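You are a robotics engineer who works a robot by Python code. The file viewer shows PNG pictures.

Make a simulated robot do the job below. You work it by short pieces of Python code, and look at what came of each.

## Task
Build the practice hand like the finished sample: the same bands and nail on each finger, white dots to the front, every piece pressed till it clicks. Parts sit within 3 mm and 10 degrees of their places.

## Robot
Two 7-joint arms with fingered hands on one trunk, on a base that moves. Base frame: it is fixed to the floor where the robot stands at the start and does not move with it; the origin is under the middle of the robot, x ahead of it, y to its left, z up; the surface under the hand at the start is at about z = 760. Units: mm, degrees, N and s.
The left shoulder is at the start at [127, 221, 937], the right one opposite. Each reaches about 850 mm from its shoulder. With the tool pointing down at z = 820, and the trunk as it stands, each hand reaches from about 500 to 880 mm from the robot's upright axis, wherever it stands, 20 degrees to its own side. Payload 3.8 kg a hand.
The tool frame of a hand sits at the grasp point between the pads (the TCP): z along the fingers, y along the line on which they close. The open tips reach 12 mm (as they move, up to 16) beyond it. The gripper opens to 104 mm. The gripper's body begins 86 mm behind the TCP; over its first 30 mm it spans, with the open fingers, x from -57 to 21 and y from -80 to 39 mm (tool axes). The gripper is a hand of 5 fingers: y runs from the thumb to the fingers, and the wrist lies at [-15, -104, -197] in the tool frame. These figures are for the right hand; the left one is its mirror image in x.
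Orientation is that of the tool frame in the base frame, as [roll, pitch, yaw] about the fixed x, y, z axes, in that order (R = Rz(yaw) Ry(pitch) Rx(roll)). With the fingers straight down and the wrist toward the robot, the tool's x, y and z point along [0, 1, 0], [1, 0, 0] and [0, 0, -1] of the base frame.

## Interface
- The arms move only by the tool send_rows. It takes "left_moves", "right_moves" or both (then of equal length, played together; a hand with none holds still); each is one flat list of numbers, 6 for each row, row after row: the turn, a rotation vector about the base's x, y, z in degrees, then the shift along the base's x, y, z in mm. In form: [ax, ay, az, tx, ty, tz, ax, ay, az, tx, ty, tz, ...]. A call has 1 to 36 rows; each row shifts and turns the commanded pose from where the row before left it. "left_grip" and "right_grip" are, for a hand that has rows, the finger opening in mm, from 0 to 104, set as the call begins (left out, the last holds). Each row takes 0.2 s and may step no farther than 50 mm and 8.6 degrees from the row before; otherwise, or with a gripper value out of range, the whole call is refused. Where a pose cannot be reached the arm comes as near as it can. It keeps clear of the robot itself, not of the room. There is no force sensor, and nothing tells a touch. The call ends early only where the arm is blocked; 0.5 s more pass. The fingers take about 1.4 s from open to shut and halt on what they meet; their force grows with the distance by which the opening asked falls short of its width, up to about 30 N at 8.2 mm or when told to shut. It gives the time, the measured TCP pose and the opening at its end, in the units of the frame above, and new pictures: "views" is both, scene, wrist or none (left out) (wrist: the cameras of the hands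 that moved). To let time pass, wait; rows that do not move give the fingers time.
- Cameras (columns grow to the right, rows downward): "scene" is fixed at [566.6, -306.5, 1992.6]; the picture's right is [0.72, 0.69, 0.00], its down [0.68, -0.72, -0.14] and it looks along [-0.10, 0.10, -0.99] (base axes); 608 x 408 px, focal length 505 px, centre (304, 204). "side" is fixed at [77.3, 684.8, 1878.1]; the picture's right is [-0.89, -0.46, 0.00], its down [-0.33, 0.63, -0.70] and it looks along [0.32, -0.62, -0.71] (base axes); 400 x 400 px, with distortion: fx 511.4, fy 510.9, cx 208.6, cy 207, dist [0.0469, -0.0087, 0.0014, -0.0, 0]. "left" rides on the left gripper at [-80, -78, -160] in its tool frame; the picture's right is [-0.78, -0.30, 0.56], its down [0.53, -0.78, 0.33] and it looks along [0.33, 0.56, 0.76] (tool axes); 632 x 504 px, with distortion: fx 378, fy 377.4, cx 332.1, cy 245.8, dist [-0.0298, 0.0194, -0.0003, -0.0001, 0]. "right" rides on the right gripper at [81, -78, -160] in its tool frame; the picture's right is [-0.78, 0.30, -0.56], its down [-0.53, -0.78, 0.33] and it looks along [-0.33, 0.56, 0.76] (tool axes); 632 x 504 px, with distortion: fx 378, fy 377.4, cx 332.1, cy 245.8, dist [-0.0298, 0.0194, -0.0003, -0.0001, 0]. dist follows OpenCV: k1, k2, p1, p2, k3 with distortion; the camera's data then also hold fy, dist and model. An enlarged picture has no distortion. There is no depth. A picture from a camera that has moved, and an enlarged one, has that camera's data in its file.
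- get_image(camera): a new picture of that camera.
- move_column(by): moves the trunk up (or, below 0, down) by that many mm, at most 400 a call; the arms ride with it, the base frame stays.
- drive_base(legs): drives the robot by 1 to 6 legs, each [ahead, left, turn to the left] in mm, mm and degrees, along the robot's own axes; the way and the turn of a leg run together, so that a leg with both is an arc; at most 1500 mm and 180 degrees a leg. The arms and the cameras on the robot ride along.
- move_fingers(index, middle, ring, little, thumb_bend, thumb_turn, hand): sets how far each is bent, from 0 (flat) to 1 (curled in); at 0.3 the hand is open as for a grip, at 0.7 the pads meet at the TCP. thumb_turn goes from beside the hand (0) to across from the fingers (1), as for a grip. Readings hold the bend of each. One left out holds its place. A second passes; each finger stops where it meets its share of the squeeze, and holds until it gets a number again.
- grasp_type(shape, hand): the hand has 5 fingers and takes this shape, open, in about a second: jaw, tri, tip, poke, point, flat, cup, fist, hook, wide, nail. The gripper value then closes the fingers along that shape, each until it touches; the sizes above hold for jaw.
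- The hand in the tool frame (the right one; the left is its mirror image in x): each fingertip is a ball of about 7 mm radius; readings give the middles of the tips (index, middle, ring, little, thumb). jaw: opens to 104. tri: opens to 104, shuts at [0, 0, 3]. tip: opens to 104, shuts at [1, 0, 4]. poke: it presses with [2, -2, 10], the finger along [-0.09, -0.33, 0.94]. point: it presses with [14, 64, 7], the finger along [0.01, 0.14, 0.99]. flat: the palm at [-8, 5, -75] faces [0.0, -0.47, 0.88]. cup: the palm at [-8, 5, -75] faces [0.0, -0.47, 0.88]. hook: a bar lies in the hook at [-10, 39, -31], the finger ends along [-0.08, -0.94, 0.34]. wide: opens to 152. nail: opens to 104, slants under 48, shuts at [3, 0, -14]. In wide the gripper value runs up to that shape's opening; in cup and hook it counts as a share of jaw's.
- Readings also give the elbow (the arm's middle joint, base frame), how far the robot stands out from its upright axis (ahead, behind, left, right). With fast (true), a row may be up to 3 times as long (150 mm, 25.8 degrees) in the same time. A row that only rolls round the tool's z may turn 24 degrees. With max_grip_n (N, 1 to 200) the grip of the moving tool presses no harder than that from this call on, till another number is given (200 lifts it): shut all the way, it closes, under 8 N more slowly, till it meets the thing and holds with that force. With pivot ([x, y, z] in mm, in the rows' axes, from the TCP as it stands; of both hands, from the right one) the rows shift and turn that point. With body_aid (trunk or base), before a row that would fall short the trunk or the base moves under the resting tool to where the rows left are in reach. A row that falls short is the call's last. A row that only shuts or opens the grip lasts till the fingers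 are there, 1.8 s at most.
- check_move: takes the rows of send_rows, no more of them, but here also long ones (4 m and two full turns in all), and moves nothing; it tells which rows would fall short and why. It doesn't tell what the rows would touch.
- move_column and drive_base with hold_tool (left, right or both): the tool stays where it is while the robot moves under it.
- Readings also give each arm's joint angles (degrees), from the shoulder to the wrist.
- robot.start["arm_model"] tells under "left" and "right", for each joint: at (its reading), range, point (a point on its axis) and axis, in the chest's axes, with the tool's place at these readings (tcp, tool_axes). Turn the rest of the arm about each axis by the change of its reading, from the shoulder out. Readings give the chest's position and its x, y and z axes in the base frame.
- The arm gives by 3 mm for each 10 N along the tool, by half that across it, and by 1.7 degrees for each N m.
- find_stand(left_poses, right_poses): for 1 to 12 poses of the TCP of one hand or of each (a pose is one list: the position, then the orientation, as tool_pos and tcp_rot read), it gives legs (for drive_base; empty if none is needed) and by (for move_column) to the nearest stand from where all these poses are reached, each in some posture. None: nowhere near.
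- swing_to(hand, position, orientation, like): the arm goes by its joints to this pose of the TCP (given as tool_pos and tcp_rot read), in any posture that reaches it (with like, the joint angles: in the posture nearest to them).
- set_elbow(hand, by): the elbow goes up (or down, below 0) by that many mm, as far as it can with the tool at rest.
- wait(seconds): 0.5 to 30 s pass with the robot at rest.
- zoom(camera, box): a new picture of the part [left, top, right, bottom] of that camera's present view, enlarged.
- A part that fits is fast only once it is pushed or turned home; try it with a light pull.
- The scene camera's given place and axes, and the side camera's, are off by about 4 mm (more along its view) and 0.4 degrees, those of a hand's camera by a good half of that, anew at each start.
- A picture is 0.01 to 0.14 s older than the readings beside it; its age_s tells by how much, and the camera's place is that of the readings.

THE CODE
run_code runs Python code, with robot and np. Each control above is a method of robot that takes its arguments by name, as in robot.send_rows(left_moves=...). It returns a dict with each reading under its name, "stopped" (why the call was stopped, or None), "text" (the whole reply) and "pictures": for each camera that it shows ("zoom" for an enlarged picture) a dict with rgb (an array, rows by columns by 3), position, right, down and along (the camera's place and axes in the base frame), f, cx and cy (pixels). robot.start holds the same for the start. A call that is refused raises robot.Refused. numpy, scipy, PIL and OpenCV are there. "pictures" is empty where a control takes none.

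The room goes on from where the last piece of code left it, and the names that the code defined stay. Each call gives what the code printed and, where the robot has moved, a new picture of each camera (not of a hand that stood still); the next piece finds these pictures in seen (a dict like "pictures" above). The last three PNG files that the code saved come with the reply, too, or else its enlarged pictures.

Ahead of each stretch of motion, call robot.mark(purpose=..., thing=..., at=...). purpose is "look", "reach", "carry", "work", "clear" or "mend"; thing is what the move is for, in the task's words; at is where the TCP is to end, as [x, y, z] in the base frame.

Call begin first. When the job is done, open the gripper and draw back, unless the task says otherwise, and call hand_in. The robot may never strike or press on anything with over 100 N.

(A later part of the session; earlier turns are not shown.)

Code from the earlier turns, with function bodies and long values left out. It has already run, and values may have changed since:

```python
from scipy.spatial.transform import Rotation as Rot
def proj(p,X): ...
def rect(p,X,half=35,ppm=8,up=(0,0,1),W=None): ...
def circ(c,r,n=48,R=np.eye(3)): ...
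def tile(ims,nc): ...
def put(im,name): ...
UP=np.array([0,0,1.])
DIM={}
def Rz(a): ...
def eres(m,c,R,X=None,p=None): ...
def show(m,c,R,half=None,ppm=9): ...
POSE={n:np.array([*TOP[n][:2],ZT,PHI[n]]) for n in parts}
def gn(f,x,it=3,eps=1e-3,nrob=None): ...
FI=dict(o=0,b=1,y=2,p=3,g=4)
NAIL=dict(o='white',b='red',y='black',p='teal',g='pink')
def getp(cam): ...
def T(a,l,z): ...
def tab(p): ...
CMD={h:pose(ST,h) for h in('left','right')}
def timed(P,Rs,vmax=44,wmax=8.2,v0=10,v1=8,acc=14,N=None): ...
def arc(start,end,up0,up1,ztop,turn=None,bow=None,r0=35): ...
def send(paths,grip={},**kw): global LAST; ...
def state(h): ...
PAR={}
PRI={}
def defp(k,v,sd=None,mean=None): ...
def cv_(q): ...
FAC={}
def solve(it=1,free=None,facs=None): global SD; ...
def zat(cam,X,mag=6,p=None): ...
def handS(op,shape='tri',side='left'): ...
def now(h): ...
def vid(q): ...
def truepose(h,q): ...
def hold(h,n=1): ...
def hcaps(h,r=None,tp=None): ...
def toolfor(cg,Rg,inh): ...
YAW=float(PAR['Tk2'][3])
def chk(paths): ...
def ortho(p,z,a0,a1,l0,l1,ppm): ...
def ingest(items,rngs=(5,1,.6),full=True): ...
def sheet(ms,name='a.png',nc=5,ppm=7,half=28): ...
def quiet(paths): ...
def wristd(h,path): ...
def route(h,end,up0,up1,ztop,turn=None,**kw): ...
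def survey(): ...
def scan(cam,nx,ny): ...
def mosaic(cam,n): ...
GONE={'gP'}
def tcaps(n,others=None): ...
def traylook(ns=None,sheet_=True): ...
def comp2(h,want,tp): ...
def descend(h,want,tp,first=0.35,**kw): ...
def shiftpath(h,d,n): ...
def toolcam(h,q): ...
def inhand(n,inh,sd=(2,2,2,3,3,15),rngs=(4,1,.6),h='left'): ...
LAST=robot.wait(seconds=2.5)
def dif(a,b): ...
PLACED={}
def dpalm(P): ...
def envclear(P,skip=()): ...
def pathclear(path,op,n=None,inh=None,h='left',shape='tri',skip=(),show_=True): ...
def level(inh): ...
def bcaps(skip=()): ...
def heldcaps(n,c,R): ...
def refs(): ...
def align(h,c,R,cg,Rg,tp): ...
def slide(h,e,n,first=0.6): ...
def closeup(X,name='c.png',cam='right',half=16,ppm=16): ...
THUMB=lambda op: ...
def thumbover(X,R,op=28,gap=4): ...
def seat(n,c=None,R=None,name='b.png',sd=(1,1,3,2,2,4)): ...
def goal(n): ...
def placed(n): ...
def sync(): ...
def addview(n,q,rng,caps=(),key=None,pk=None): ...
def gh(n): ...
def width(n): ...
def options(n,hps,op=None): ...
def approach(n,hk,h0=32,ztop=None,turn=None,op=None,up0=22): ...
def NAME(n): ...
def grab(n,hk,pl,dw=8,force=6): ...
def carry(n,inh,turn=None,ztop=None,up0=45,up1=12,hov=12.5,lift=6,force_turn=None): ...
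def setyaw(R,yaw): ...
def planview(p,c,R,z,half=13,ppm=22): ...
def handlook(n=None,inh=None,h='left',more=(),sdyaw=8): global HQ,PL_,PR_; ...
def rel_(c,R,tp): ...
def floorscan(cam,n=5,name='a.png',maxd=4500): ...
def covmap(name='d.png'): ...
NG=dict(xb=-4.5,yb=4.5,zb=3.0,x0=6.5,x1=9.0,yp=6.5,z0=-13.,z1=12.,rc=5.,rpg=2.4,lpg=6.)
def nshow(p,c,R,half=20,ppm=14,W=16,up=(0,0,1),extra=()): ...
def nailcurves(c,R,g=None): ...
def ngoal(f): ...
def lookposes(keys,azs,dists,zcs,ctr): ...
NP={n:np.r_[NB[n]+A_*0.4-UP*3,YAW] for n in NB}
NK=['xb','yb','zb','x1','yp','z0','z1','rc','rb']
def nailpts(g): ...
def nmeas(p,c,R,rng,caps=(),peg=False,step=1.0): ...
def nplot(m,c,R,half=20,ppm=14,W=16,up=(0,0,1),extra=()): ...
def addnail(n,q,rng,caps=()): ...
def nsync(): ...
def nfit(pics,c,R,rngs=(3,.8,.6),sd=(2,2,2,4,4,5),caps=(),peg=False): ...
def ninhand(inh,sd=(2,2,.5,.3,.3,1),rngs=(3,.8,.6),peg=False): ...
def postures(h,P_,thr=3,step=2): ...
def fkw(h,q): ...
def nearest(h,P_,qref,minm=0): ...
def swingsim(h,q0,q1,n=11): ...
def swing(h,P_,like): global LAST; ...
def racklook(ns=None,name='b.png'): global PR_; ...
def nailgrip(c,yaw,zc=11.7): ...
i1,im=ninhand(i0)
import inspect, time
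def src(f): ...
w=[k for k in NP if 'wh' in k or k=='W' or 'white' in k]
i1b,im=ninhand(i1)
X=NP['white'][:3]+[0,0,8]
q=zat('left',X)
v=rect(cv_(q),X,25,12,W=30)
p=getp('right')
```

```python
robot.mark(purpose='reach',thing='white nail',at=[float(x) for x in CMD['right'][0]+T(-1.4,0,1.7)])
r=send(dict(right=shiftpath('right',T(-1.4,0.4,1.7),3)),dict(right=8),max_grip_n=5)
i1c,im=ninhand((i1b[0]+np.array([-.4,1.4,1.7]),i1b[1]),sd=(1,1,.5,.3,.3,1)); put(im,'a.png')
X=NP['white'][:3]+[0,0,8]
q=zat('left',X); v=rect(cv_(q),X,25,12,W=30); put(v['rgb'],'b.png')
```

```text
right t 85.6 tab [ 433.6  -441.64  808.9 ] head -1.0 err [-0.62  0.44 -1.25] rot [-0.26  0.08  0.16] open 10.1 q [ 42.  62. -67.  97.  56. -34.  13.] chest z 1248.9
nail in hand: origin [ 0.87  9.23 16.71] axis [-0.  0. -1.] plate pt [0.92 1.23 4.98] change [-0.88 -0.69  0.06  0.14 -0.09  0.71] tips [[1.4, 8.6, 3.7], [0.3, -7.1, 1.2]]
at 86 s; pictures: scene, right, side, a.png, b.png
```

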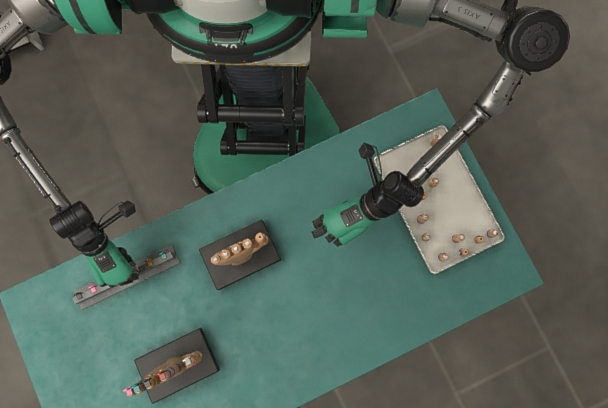

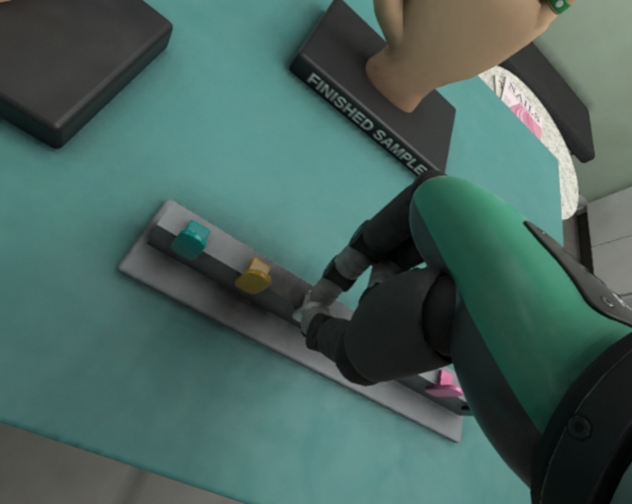

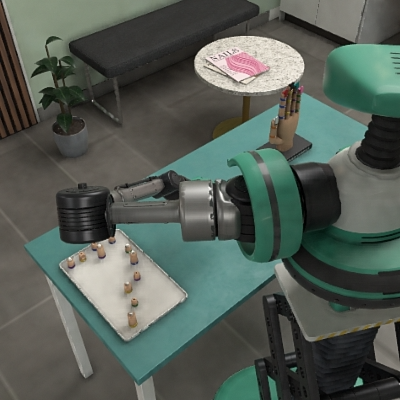

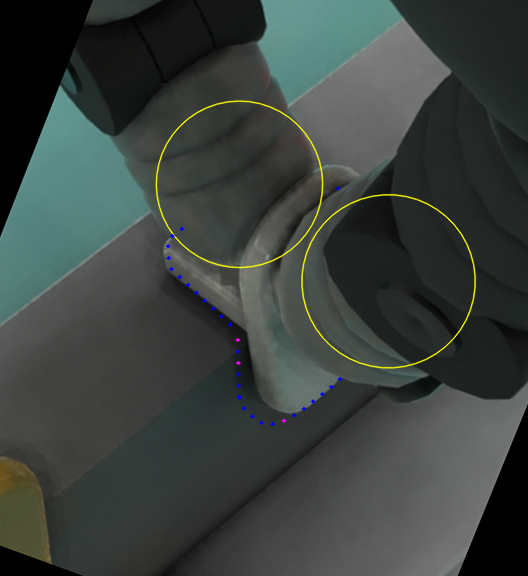

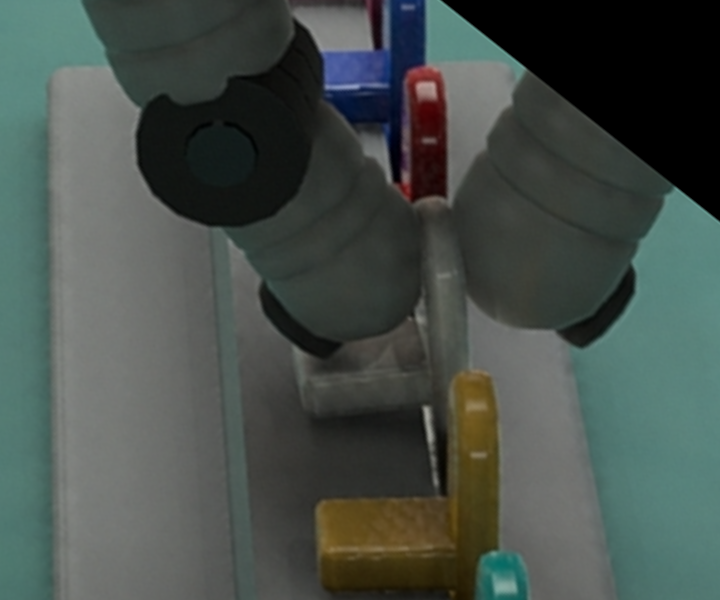

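```python
print(LAST['text'][:1200])
PR_=getp('right'); X=NP['white'][:3]+[0,0,4]
tp=racklook()
qs=[zat('right',X,p=PR_),zat('left',X)]
c,R,x,s,ms=nfit([cv_(q) for q in qs],NP['white'][:3]+[0,0,.5],Rz(NP['white'][3]),(3,.8,.6),(1,1,2,4,6,4),hcaps('right',tp=tp))
print(x,s); put(tile([nplot(m,c,R,22,12,22) for m in ms],2),'a.png'); print(rel_(c,R,tp))
```

```text
clock: 85.6
left_tool_pos: [517.6, -184.2, 875.4]
left_tcp_rot: [169.9, 0.0, -20.5]
left_opening: 24.2
left_shape: tri
left_bend: [0.6, 0.6, 0.95, 0.96, 0.61, 1.0]
left_fingertips: [[-7.9, 19.5, 3.2], [9.0, 20.1, 3.7], [24.6, -7.5, -55.5], [35.8, -8.3, -62.0], [0.3, -20.7, 3.2]]
left_joint angles: [83.2, 77.8, -114.7, 116.4, 113.2, -20.2, -53.1]
left_elbow: [560.9, 222.6, 1223.5]
right_tool_pos: [249.5, -566.4, 808.9]
right_tcp_rot: [-179.7, 0.0, 68.3]
right_opening: 10.1
right_shape: tip
right_bend: [0.7, 0.97, 0.99, 1.0, 0.67, 1.0]
right_fingertips: [[1.4, 8.6, 3.7], [-7.5, -2.9, -52.2], [-25.1, -6.9, -61.4], [-35.8, -6.5, -66.2], [0.3, -7.1, 1.2]]
right_joint angles: [41.9, 62.4, -66.9, 96.9, 56.1, -33.9, 13.4]
right_elbow: [-140.2, -444.1, 1133.7]
right joints allow a turn about the tool's z of: [180.0, -160.0]
trunk travel left (down, up): [-321.0, 136.0]
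robot x, y, heading: [120.6, -28.7, -47.7]
stands out: [538.0, 358.0, 571.0, 540.0]
chest position: [107.4, -20.0, 1248.9]
chest axes: [[0.6679, -0.7426, -0.05], [0.7435, 0.6687, 0.0], [0.0334, -0.0372, 0.9987]]
Vright[ 207.4 -464.1  970.9] [-1.   -0.52 -0.06  0.05 -0.01 -0.06] true-cmd [-0.67 -0.05  0.96]
[-0.52  1.28 -1.27 -0.59 -4.01 -0.64] [0.03 0.07 0.07 0.59 0.21 0.34]
(array([-0.98,  9.7 , 17.2 ]), array([[ 0.01, -1.  , -0.01],
       [-1.  , -0.01,  0.07],
       [-0.07,  0.01, -1.  ]]))
at 86 s; pictures: b.png, a.png
```

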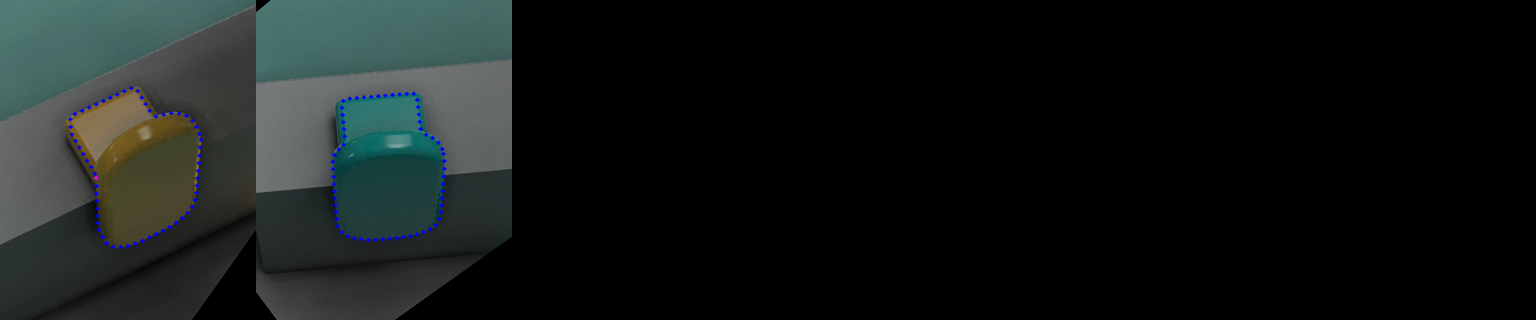

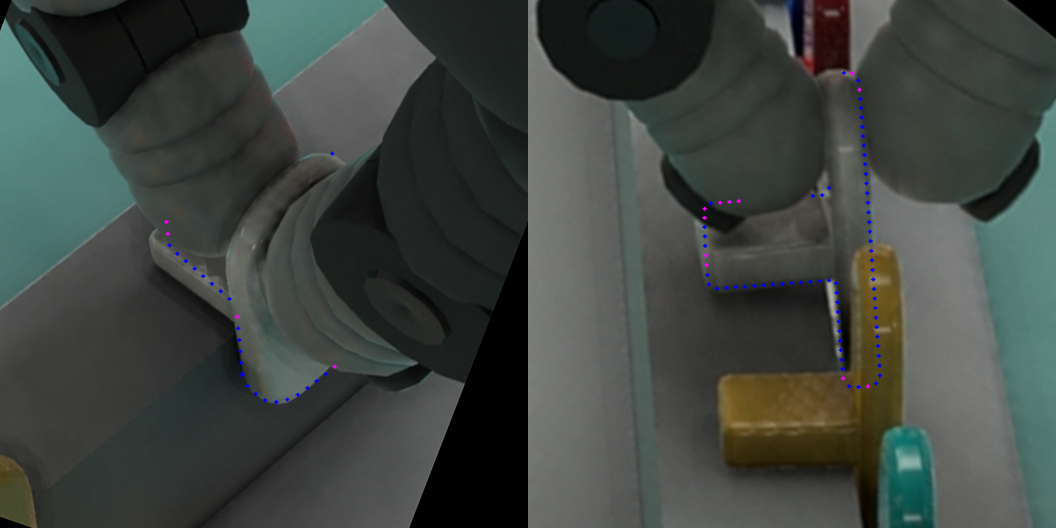

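```python
robot.mark(purpose='carry',thing='white nail',at=[float(x) for x in ngoal('o')+UP*15])
s=CMD['right']; path=[(s[0]+UP*z,s[1]) for z in (1.5,4,7.5,12,17,21)]
r=send(dict(right=path)); GONE.add('white')
X=NP['white'][:3]+[0,0,21+3]
q=zat('left',X); v=rect(cv_(q),X,25,12,W=30); put(v['rgb'],'b.png')
q=zat('right',X); v=rect(cv_(q),X,25,12,W=30); put(v['rgb'],'a.png')
print(LAST['right_fingertips'],LAST['right_bend'])
```

```text
right t 87.3 tab [ 433.66 -442.37  832.4 ] head -1.0 err [-0.56 -0.28  1.25] rot [-0.26  0.08  0.16] open 5.8 q [ 43.  64. -66. 100.  57. -36.  14.] chest z 1248.9
[[1.0, 8.7, 3.7], [-7.5, -2.9, -52.2], [-25.3, -6.3, -61.3], [-35.7, -7.4, -66.6], [1.5, -8.1, 2.9]] [0.68, 0.97, 0.99, 1.0, 0.69, 1.0]
at 87 s; pictures: scene, right, side, b.png, a.png
```

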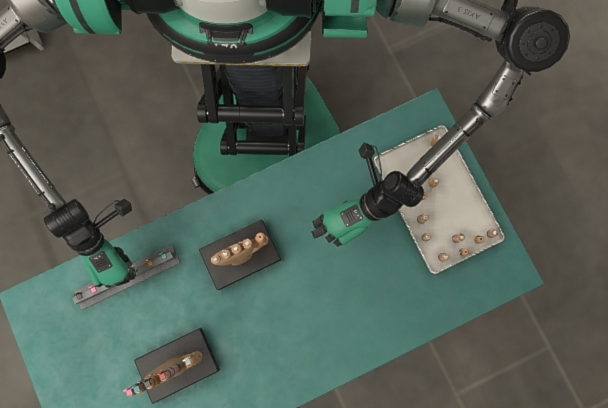

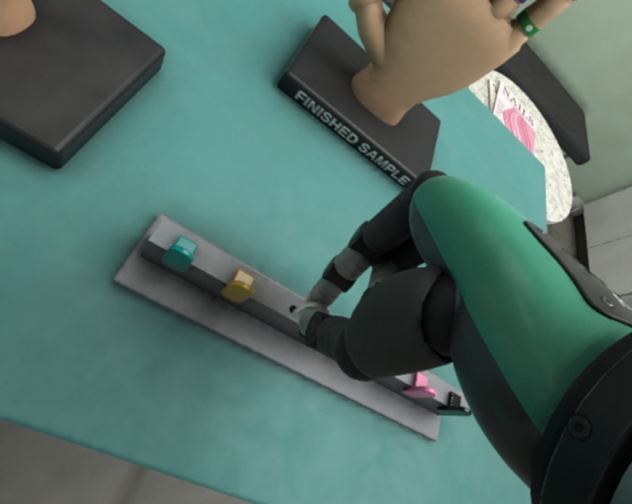

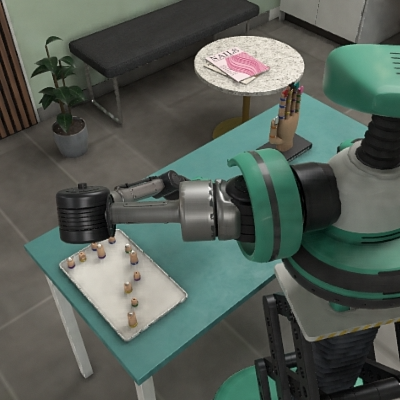

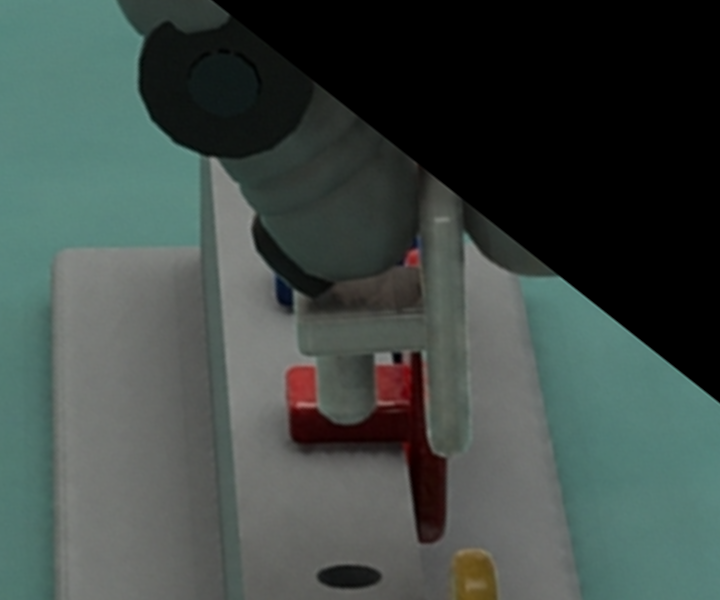

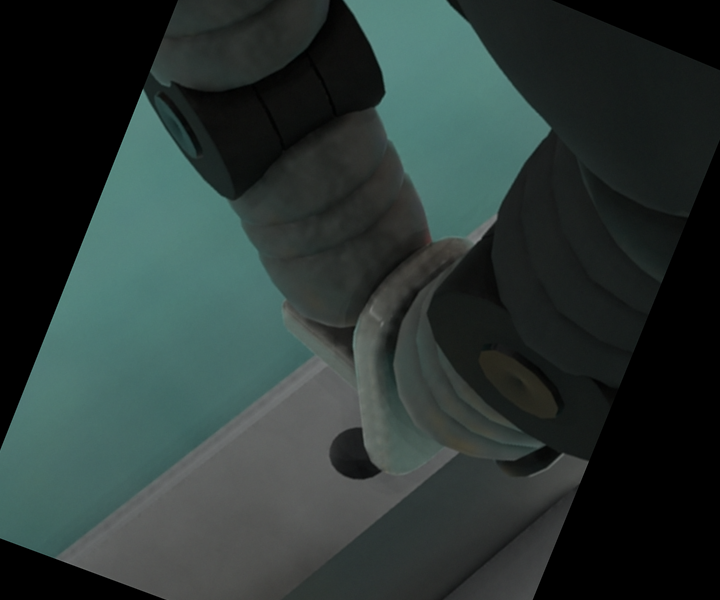

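```python
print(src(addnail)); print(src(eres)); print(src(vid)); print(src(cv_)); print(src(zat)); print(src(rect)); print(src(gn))
NG0=dict(NG)
PR_=getp('right'); PL_=getp('left'); tp=racklook()
X=NP['white'][:3]+[0,0,21+3]
qs=[zat('right',X,p=PR_),zat('left',X,p=PL_)]
print([vid(q) for q in qs],[vid(q) in PAR for q in qs])
```

```text
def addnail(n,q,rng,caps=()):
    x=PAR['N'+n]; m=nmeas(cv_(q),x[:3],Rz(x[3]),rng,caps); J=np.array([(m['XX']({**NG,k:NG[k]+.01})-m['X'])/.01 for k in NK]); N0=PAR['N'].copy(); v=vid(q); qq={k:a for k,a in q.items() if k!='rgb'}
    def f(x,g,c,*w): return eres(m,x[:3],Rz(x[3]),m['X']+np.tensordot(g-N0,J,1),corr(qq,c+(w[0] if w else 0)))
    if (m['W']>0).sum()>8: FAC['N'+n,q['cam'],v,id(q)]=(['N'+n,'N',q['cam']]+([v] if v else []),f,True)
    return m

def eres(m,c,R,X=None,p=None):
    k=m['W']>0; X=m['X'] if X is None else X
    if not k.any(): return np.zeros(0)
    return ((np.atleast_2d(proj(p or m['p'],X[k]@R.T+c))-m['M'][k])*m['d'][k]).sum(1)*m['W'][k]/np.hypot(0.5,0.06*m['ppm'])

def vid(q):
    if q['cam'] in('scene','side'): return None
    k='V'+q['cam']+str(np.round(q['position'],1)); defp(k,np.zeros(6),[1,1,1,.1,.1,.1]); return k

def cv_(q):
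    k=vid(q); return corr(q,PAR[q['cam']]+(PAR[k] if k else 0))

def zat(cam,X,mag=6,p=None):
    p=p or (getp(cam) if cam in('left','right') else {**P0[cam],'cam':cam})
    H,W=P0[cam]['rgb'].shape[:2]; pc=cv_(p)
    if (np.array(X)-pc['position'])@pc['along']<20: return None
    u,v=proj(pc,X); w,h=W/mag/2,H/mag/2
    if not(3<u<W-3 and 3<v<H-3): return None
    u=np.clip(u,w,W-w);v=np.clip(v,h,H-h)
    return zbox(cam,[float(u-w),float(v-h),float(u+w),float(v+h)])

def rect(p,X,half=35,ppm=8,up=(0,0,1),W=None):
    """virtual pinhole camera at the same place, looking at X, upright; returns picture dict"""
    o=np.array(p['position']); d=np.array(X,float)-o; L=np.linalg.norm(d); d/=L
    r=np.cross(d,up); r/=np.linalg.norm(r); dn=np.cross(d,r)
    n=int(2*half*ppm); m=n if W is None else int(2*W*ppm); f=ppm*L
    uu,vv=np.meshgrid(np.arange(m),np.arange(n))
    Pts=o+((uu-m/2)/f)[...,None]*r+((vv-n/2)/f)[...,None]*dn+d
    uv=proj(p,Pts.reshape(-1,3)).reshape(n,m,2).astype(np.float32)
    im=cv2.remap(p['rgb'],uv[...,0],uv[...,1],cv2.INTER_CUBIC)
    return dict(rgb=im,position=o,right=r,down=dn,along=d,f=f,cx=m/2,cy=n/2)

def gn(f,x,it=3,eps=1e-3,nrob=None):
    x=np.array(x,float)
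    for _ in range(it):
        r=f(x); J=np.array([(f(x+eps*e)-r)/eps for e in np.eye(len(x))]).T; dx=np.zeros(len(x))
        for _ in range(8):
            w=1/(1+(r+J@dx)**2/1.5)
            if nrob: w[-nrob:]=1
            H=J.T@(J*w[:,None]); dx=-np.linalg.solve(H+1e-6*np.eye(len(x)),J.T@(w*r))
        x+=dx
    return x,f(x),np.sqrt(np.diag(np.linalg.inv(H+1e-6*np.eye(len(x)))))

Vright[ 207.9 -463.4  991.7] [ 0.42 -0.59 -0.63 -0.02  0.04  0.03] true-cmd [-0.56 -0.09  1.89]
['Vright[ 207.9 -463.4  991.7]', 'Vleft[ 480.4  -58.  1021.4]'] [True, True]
at 87 s; pictures: b.png
```

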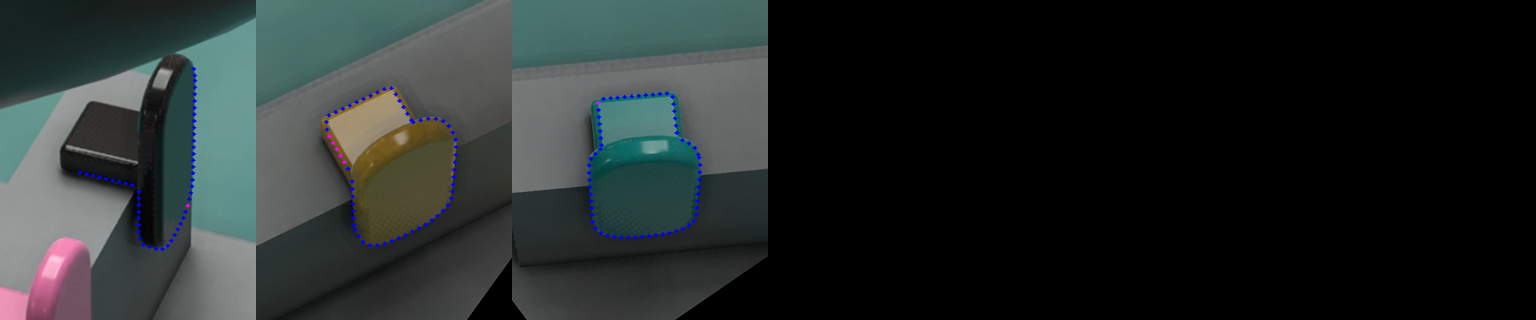

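```python
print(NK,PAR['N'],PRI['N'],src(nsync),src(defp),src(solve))
print([k for k in FAC if str(k[0]).startswith('N')][:60])
```

```text
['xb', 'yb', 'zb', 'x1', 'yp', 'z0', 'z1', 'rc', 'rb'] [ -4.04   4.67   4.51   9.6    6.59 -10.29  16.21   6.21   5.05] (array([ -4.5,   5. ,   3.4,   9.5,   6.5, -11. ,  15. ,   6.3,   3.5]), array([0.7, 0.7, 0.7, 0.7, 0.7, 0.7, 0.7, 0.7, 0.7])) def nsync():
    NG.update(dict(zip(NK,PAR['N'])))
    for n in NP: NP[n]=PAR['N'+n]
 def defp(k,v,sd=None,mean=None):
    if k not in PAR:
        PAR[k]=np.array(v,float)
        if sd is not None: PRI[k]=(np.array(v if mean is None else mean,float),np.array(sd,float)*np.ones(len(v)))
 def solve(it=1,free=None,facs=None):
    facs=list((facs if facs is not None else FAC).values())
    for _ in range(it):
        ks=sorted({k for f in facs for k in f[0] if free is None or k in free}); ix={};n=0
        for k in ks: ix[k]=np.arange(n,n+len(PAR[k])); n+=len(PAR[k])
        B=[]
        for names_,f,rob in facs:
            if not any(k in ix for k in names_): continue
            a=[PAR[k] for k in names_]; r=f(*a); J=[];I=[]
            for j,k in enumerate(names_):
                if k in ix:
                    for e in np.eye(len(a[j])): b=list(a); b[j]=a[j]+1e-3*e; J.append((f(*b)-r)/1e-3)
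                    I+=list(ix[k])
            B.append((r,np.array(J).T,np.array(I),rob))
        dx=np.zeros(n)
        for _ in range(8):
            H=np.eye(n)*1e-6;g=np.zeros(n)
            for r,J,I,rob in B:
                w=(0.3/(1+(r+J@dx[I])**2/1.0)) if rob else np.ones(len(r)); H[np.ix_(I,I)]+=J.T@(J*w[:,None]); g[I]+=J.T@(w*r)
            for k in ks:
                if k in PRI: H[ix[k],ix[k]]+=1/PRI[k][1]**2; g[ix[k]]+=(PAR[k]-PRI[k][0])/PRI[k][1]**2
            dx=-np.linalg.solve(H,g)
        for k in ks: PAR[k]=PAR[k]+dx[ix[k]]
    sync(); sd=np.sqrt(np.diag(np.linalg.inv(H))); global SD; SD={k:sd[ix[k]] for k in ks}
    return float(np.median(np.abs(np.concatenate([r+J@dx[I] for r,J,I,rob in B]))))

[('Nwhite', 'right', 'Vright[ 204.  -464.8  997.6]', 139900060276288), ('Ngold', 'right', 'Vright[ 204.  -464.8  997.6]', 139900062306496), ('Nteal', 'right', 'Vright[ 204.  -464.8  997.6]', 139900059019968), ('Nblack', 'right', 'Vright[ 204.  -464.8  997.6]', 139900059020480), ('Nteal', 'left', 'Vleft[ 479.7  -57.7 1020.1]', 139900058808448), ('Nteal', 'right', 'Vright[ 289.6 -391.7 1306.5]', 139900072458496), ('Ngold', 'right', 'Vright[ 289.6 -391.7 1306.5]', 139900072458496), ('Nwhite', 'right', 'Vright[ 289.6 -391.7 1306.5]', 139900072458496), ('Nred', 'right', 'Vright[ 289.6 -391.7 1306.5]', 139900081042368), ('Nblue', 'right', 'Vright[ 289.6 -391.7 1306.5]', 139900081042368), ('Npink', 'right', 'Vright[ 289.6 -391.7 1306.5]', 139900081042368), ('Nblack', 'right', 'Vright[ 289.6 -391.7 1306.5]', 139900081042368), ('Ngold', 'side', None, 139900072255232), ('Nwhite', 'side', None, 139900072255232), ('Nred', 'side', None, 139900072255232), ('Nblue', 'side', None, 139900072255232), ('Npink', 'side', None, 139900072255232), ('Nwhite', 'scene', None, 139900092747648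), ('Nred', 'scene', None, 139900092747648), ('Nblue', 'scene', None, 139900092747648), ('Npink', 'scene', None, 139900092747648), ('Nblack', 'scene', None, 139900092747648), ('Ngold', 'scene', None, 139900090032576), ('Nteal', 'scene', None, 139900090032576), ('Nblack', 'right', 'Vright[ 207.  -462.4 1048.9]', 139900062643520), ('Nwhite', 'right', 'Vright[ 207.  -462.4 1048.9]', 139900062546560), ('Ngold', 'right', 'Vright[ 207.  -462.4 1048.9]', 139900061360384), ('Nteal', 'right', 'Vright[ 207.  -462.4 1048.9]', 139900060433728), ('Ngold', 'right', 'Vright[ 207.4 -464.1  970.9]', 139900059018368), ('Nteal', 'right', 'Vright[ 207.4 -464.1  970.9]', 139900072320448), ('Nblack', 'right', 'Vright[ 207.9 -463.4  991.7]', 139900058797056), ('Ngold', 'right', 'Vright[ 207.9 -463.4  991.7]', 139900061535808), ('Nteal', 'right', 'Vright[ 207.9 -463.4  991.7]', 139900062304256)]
at 87 s; pictures: none, as the robot has not moved
```

```python
for k in [k for k in FAC if str(k[0]).startswith('N')]: del FAC[k]
for n in NP: PRI['N'+n]=(PAR['N'+n].copy(),np.array([.6,.6,.6,2]))
PAR['N']=np.array([-4.2,5.5,3.6,9.7,6.55,-10.4,16.1,6.3,5.0]); PRI['N']=(PAR['N'].copy(),np.array([.3,.15,.2,.3,.3,.4,.4,.4,.5])); nsync()
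hc=hcaps('right',tp=now('right'))+hcaps('left',tp=now('left'))
it=[(n,zat('right',NP[n][:3]+[0,0,2],p=PR_)) for n in('black','gold','teal')]+[(n,zat('left',NP[n][:3]+[0,0,2],p=PL_)) for n in('teal','gold')]
for rng in(.7,.5,.5):
    ms=[addnail(n,q,rng,hc if q['cam']=='right' else ()) for n,q in it]; solve(1); nsync()
print(PAR['N']); put(tile([nplot(m,NP[n][:3],Rz(NP[n][3]),20,12) for m,(n,q) in zip(ms,it)],5),'b.png')
print({k:tab(v[:3]).round(1) for k,v in NP.items()},[round(v[3],1) for v in NP.values()])
tp=truepose('right',PR_)
NG['rpg']=2.45; NG['lpg']=6.0
c0=tp[0]+tp[1]@np.array([1,8.3,16.5]); 
c,R,x,s,ms=nfit([cv_(q) for q in qs],c0,Rz(158.5),(3,.8,.6),(1.5,1.5,2,6,6,4),hcaps('right',tp=tp),peg=True)
print(x,s); put(tile([nplot(m,c,R,22,12,22) for m in ms],2),'a.png'); print(rel_(c,R,tp))
```

```text
[ -4.54   5.43   3.85   9.2    6.6  -10.28  16.25   5.91   5.12]
{'black': array([ 442.5, -585.7,  793.9]), 'pink': array([ 442.3, -550.2,  794.3]), 'blue': array([ 442.6, -514.4,  794.3]), 'red': array([ 442.7, -478.3,  794.3]), 'white': array([ 442.6, -442.1,  794.6]), 'gold': array([ 442.7, -406.3,  794.1]), 'teal': array([ 442.9, -370.4,  793.8])} [np.float64(158.1), np.float64(157.9), np.float64(158.4), np.float64(158.1), np.float64(158.1), np.float64(158.8), np.float64(159.2)]
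[-0.95  1.53 -1.79 -3.07 -0.67  2.9 ] [0.03 0.06 0.05 0.58 0.23 0.33]
(array([-0.53,  9.26, 18.29]), array([[-0.05, -1.  , -0.06],
       [-1.  ,  0.05,  0.01],
       [-0.  ,  0.06, -1.  ]]))
at 87 s; pictures: b.png, a.png
```

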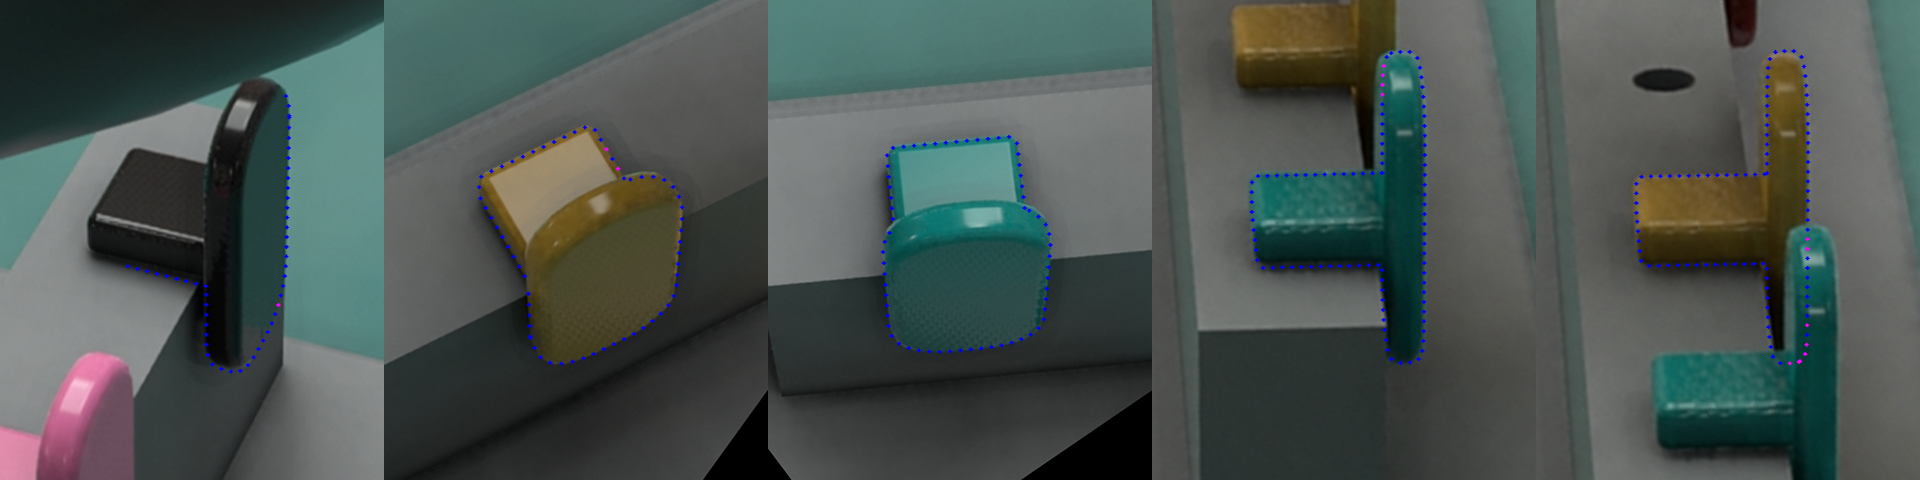

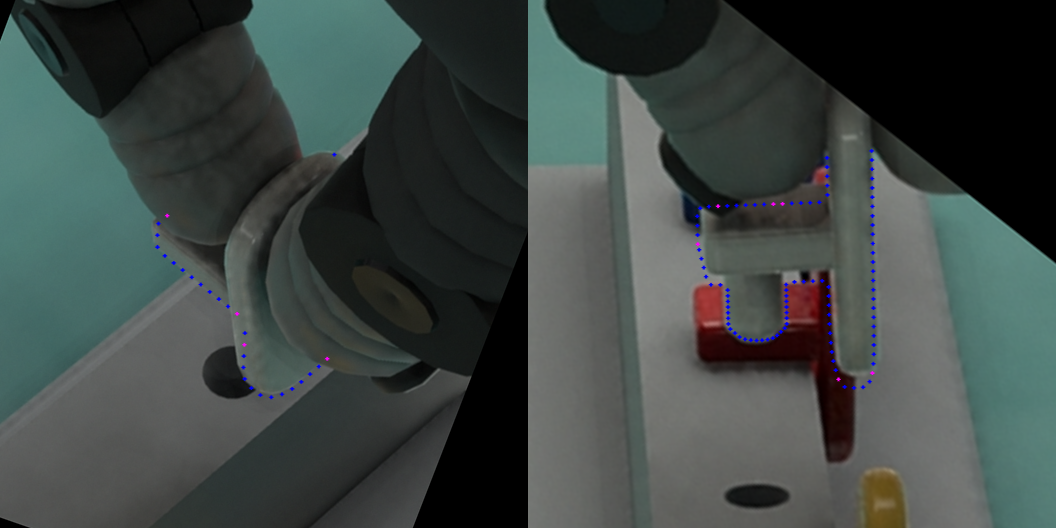

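```python
NG['x0']=6.35
for lp,xp in((7,0),(7.5,0),(7.5,-.2)):
    NG['lpg']=lp; NG['xpg']=xp
    c0=tp[0]+tp[1]@np.array([0,9,17]); 
    c,R,x,s,ms=nfit([cv_(q) for q in qs],c0,Rz(158.5),(3,.8,.6,.5),(1.5,1.5,2,6,6,4),hcaps('right',tp=tp),peg=True)
    m=ms[1]; e=((proj(m['p'],m['X']@R.T+c)-m['M'])*m['d']).sum(1)/m['ppm']; k=(m['tag']==2)&(m['W']>0)
    print(lp,xp,x,rel_(c,R,tp)[0],'peg res',e[k].round(2),m['X'][k][:,[0,2]].round(1).tolist())
    if (lp,xp)==(7.5,0): put(tile([nplot(m,c,R,22,14,22,extra=[circ(NP['white'][:3],2.7)]) for m in ms],2),'a.png')
```

```text
7 0 [-0.16  0.22 -0.32 -1.13 -0.77  1.97] [-0.22  9.17 17.32] peg res [ 0.43  0.43  0.36  0.36  0.3   0.23  0.03 -0.1  -0.04  0.16  0.09  0.16  0.09  0.03 -0.11 -0.11 -0.17 -0.11 -0.17 -0.24 -0.24 -0.37 -0.37 -0.37 -0.37 -0.3
 -0.23 -0.23 -0.3 ] [[2.4, -1.7], [2.4, -2.2], [2.4, -3.2], [2.4, -3.7], [2.4, -4.2], [2.4, -4.7], [2.4, -5.2], [2.4, -5.7], [2.4, -6.2], [2.2, -6.2], [1.9, -6.5], [1.5, -6.9], [1.2, -7.0], [0.7, -7.0], [0.2, -7.0], [-0.2, -7.0], [-0.7, -7.0], [-1.1, -7.0], [-1.6, -7.0], [-1.9, -6.6], [-2.3, -6.2], [-2.4, -6.0], [-2.4, -5.0], [-2.4, -4.5], [-2.4, -4.0], [-2.4, -3.5], [-2.4, -3.0], [-2.4, -2.5], [-2.4, -2.0]]
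7.5 0 [-0.19  0.05  0.06  0.24 -0.5   1.78] [-0.05  9.19 16.94] peg res [ 0.3   0.37  0.44  0.37  0.3   0.3   0.3   0.1  -0.17  0.17  0.17  0.17  0.24  0.17  0.1   0.03  0.03  0.03 -0.03 -0.03 -0.03 -0.1  -0.31 -0.31 -0.31 -0.37
 -0.37 -0.37 -0.37 -0.17 -0.24 -0.24] [[2.4, -2.2], [2.4, -2.7], [2.4, -3.2], [2.4, -3.7], [2.4, -4.2], [2.4, -4.7], [2.4, -5.2], [2.4, -5.7], [2.4, -6.2], [2.4, -6.7], [2.2, -6.7], [1.9, -7.0], [1.5, -7.4], [1.1, -7.5], [0.7, -7.5], [0.2, -7.5], [-0.2, -7.5], [-0.7, -7.5], [-1.2, -7.5], [-1.6, -7.5], [-2.0, -7.1], [-2.4, -6.7], [-2.4, -6.5], [-2.4, -6.0], [-2.5, -5.5], [-2.4, -5.0], [-2.4, -4.5], [-2.4, -4.0], [-2.4, -3.5], [-2.4, -3.0], [-2.4, -2.5], [-2.4, -2.0]]
7.5 -0.2 [-0.17  0.04  0.07  0.07 -0.64  1.74] [-0.04  9.17 16.93] peg res [ 0.17  0.24  0.24  0.24  0.24  0.18  0.18  0.25 -0.29  0.05  0.12  0.12  0.12  0.05  0.05  0.05  0.05 -0.02 -0.02  0.11  0.04  0.04 -0.12 -0.18 -0.25 -0.25
 -0.25 -0.31 -0.31 -0.11 -0.11] [[2.2, -2.2], [2.2, -2.7], [2.2, -3.2], [2.2, -3.7], [2.2, -4.2], [2.2, -4.7], [2.2, -5.2], [2.2, -5.7], [2.2, -6.2], [2.2, -6.7], [2.0, -6.7], [1.6, -7.0], [1.3, -7.4], [0.9, -7.5], [0.5, -7.5], [0.0, -7.5], [-0.4, -7.5], [-0.9, -7.5], [-1.4, -7.5], [-1.8, -7.5], [-2.2, -7.1], [-2.6, -6.7], [-2.7, -6.5], [-2.7, -6.0], [-2.7, -5.5], [-2.7, -5.0], [-2.7, -4.5], [-2.7, -4.0], [-2.7, -3.5], [-2.7, -3.0], [-2.7, -2.5]]
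at 87 s; pictures: a.png
```

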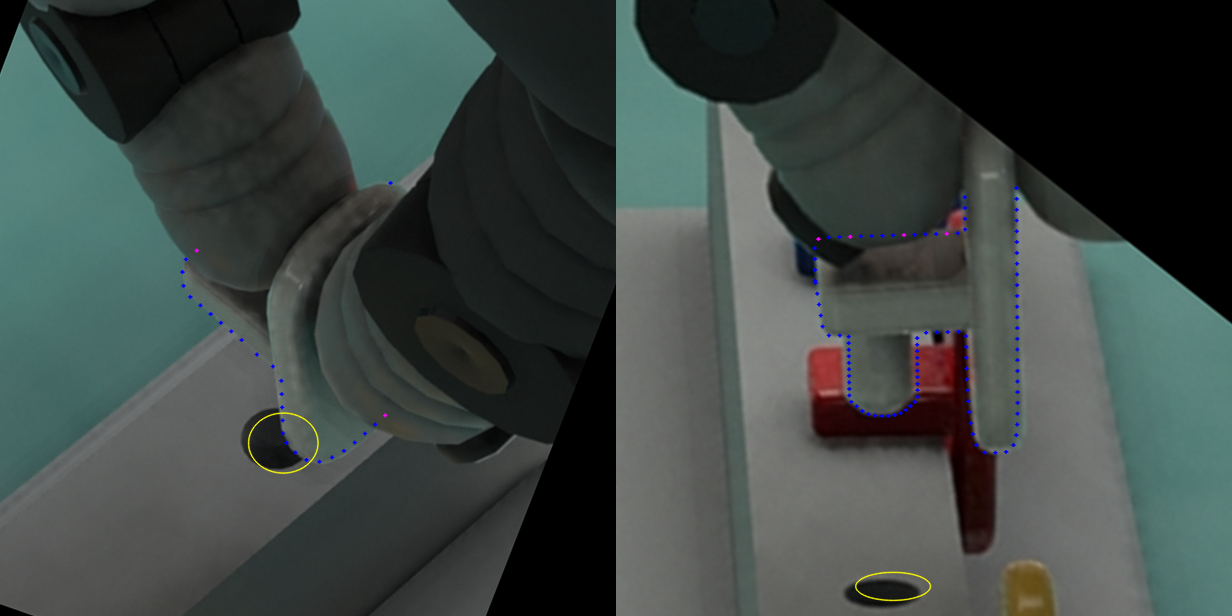

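```python
PAR['N'][0]+=.45; PAR['N'][3]=9.8; PRI['N']=(PAR['N'].copy(),np.array([.1,.1,.1,.1,.1,.2,.2,.3,.3])); NG.update(x0=6.85,xpg=0,lpg=7.5,rpg=2.45)
for n in NP: PAR['N'+n]=PAR['N'+n]+np.r_[Rz(NP[n][3])@[-.45,0,0],0]; PRI['N'+n]=(PAR['N'+n].copy(),np.array([.6,.6,.6,2]))
for k in [k for k in FAC if str(k[0]).startswith('N')]: del FAC[k]
nsync()
c,R,x,s,ms=nfit([cv_(q) for q in qs],c0,Rz(158.5),(3,.8,.6,.5),(1.5,1.5,2,6,6,4),hcaps('right',tp=tp),peg=True)
NIH=rel_(c,R,tp); print(NIH,x)
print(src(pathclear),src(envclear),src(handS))
print(tab(ngoal('o')))
```

```text
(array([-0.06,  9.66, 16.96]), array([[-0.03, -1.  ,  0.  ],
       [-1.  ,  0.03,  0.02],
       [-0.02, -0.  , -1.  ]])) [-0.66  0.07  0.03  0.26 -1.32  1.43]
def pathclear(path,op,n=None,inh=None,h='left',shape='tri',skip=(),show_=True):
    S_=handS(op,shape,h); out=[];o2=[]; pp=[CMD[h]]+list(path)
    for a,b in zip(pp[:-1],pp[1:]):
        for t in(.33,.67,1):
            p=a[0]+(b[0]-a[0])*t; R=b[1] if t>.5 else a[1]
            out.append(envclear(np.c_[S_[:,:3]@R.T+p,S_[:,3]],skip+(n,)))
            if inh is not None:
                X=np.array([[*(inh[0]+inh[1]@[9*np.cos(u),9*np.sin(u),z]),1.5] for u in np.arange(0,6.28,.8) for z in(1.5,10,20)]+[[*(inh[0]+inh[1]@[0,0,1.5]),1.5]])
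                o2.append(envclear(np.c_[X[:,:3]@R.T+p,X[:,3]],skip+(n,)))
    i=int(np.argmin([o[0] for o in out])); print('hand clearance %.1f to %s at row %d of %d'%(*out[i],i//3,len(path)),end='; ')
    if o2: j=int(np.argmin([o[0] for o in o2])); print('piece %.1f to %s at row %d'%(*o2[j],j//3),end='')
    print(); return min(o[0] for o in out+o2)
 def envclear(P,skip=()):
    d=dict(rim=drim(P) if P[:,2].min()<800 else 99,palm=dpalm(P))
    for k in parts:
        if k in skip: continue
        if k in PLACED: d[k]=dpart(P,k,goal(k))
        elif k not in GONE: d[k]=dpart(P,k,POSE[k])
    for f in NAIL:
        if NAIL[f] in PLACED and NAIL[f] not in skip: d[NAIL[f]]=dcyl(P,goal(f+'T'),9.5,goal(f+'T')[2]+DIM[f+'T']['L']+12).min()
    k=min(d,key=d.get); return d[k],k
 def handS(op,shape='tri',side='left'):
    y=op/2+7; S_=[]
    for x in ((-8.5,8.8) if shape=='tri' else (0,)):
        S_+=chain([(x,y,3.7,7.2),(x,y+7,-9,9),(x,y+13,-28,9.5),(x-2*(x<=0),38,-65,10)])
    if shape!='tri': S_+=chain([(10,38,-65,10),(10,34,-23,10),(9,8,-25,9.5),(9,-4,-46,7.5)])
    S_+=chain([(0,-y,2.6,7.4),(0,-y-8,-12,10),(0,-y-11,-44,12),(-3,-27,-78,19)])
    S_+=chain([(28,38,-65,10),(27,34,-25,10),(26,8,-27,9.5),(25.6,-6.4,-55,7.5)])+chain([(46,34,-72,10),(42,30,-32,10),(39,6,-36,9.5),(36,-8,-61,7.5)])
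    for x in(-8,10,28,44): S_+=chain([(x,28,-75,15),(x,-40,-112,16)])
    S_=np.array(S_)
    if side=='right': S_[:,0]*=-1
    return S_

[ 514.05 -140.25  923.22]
at 87 s; pictures: none, as the robot has not moved
```

```python
OFFR=T(-.7,-.3,1.4)
def nclear(path,inh,skip=()):
    o=[]; pp=[CMD['right']]+list(path)
    X=np.array([[*(inh[0]+inh[1]@np.array(x)),r] for x,r in(([0,0,-5],2.5),([8.3,4,-8],2.5),([8.3,-4,-8],2.5),([-2,3,2],2.5),([-2,-3,2],2.5))])
    for a,b in zip(pp[:-1],pp[1:]):
        for t in(.33,.67,1): o.append(envclear(np.c_[X[:,:3]@b[1].T+a[0]+(b[0]-a[0])*t,X[:,3]],skip))
    j=int(np.argmin([x[0] for x in o])); print('nail clearance %.1f to %s at row %d of %d'%(*o[j],j//3,len(path))); return o[j][0]
hv=toolfor(ngoal('o')+UP*13.5,Rz(YAW),NIH); hv=(hv[0]-OFFR,hv[1])
path=timed(*arc(CMD['right'],hv,0,14,985),v0=8,vmax=42,acc=10)
print([tab(p).round().tolist() for p,R in path]); print(chk(dict(right=path)),wristd('right',path).round())
pathclear(path,4,h='right',shape='tip'); nclear(path,NIH)
```

```text
[[437.0, -431.0, 837.0], [441.0, -411.0, 848.0], [448.0, -383.0, 864.0], [456.0, -348.0, 883.0], [465.0, -312.0, 903.0], [473.0, -276.0, 921.0], [482.0, -239.0, 940.0], [490.0, -205.0, 955.0], [496.0, -175.0, 967.0], [502.0, -151.0, 973.0], [505.0, -140.0, 964.0], [505.0, -140.0, 952.0]]
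True [440. 427. 410. 391. 375. 364. 357. 356. 358. 364. 370. 373.]
hand clearance 15.1 to palm at row 7 of 12; 
nail clearance 1.8 to oT at row 11 of 12
at 87 s; pictures: scene, side
```

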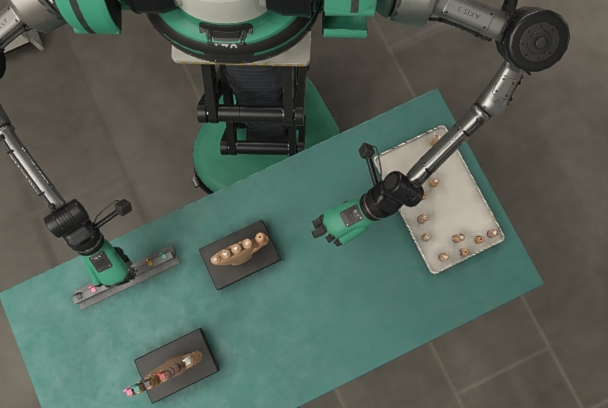

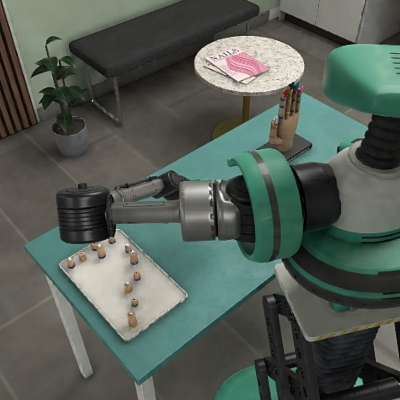

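```python
path=timed(*arc(CMD['right'],hv,8,14,985),v0=8,vmax=42,acc=10)
assert chk(dict(right=path)); pathclear(path,4,h='right',shape='tip')
robot.mark(purpose='carry',thing='white nail',at=[float(x) for x in hv[0]-UP*13.5])
r=send(dict(right=path))
def nlook(f,inh,sd=(1.5,1.5,1.5,4,4,4),refit=True,rng0=3):
    global PL_,PR_,HQ
    PL_=getp('left'); PR_=getp('right'); tp=now('right'); hc=hcaps('left',tp=now('left'))+hcaps('right',tp=tp); c,R=tp[0]+tp[1]@inh[0],tp[1]@inh[1]
    nc=[(c+R@np.array(x),r) for x,r in [([8.3,y,z],3.2) for y in(-4,0,4) for z in(-8,-4,0,4,8,12)]+[([x,y,2],3.5) for x in(-2,3) for y in(-3,3)]+[([0,0,z],3.2) for z in(-2,-5)]]
    if refit:
        it=[]
        for cam,p in(('left',PL_),('right',PR_)):
            for k in refs(): it.append((k,zat(cam,POSE[k][:3]+UP*(DIM[k]['L']*.5+3),p=p,mag=5.5),hc+nc+bcaps((k,'k%d'%FI[k[0]]) if k[0]!='k' else (k,))+nailcaps()))
        ms=ingest(it,rngs=(4,1,.6)); put(tile([show(m,POSE[m['n']][:3],Rz(POSE[m['n']][3]),26,5) for m in ms],5),'a.png')
    tp=truepose('right',PR_); c,R=tp[0]+tp[1]@inh[0],tp[1]@inh[1]; g=ngoal(f)
    HQ=qs=[zat(cam,c,p=p,mag=6) for cam,p in(('left',PL_),('right',PR_))]
    c,R,x,s,ms=nfit([cv_(q) for q in qs],c,R,(rng0,.8,.6,.5),sd,hcaps('right',tp=tp)+nailcaps(),peg=True)
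    top=POSE[f+'T'][:3]+UP*DIM[f+'T']['L']; w=np.degrees(Rot.from_matrix(R@Rz(YAW).T).as_rotvec())
    print('nail off goal',tab(c-g),'peg end',tab(c-R@UP*7.5-g),'turn',tab(w),'vs in-hand',x,'| tip top-goal',tab(top-g),'yaw',POSE[f+'T'][3],'true-cmd',tab(tp[0]-CMD['right'][0]),'tips',np.array(LAST['right_fingertips'])[[0,4]].tolist())
    put(tile([nplot(m,c,R,24,14,22,extra=[circ(g,2.75)]) for m in ms],2),'b.png')
    return c,R,tp
def nailcaps():
    o=[]
    for f in NAIL:
        if NAIL[f] in PLACED: o+=[(ngoal(f)+Rz(YAW)@np.array(x),r) for x,r in [([8.3,y,z],3.2) for y in(-4,0,4) for z in(-8,-4,0,4,8,12)]+[([x,y,2],3.5) for x in(-2,3) for y in(-3,3)]]
    return o
c,R,tp=nlook('o',NIH)
```

```text
hand clearance 18.2 to oT at row 13 of 14; 
right t 90.5 tab [ 505.06 -141.62  951.4 ] head -1.9 err [ 0.27 -2.   -0.71] rot [ 0.06 -0.17 -0.1 ] open 10.2 q [ 56.  29. -74. 118.  29. -80.  56.] chest z 1250.0
Vright[ 378.6 -205.6 1110.6] [-0.32 -0.36 -0.55 -0.01 -0.03 -0.  ]
Vleft[ 480.4  -58.  1021.5] [ 0.65 -0.26  0.23  0.02  0.03  0.  ]
nail off goal [ 1.34  1.3  13.68] peg end [1.38 1.98 6.21] turn [ 5.19 -0.23 -1.82] vs in-hand [-0.69 -1.83  0.18 -5.08  0.2  -1.81] | tip top-goal [-0.12  0.15 -0.01] yaw 159.69235920990326 true-cmd [-0.04 -0.84  0.78] tips [[1.1, 10.9, 4.0], [0.7, -12.3, 2.5]]
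at 91 s; pictures: scene, right, side, a.png, b.png
```

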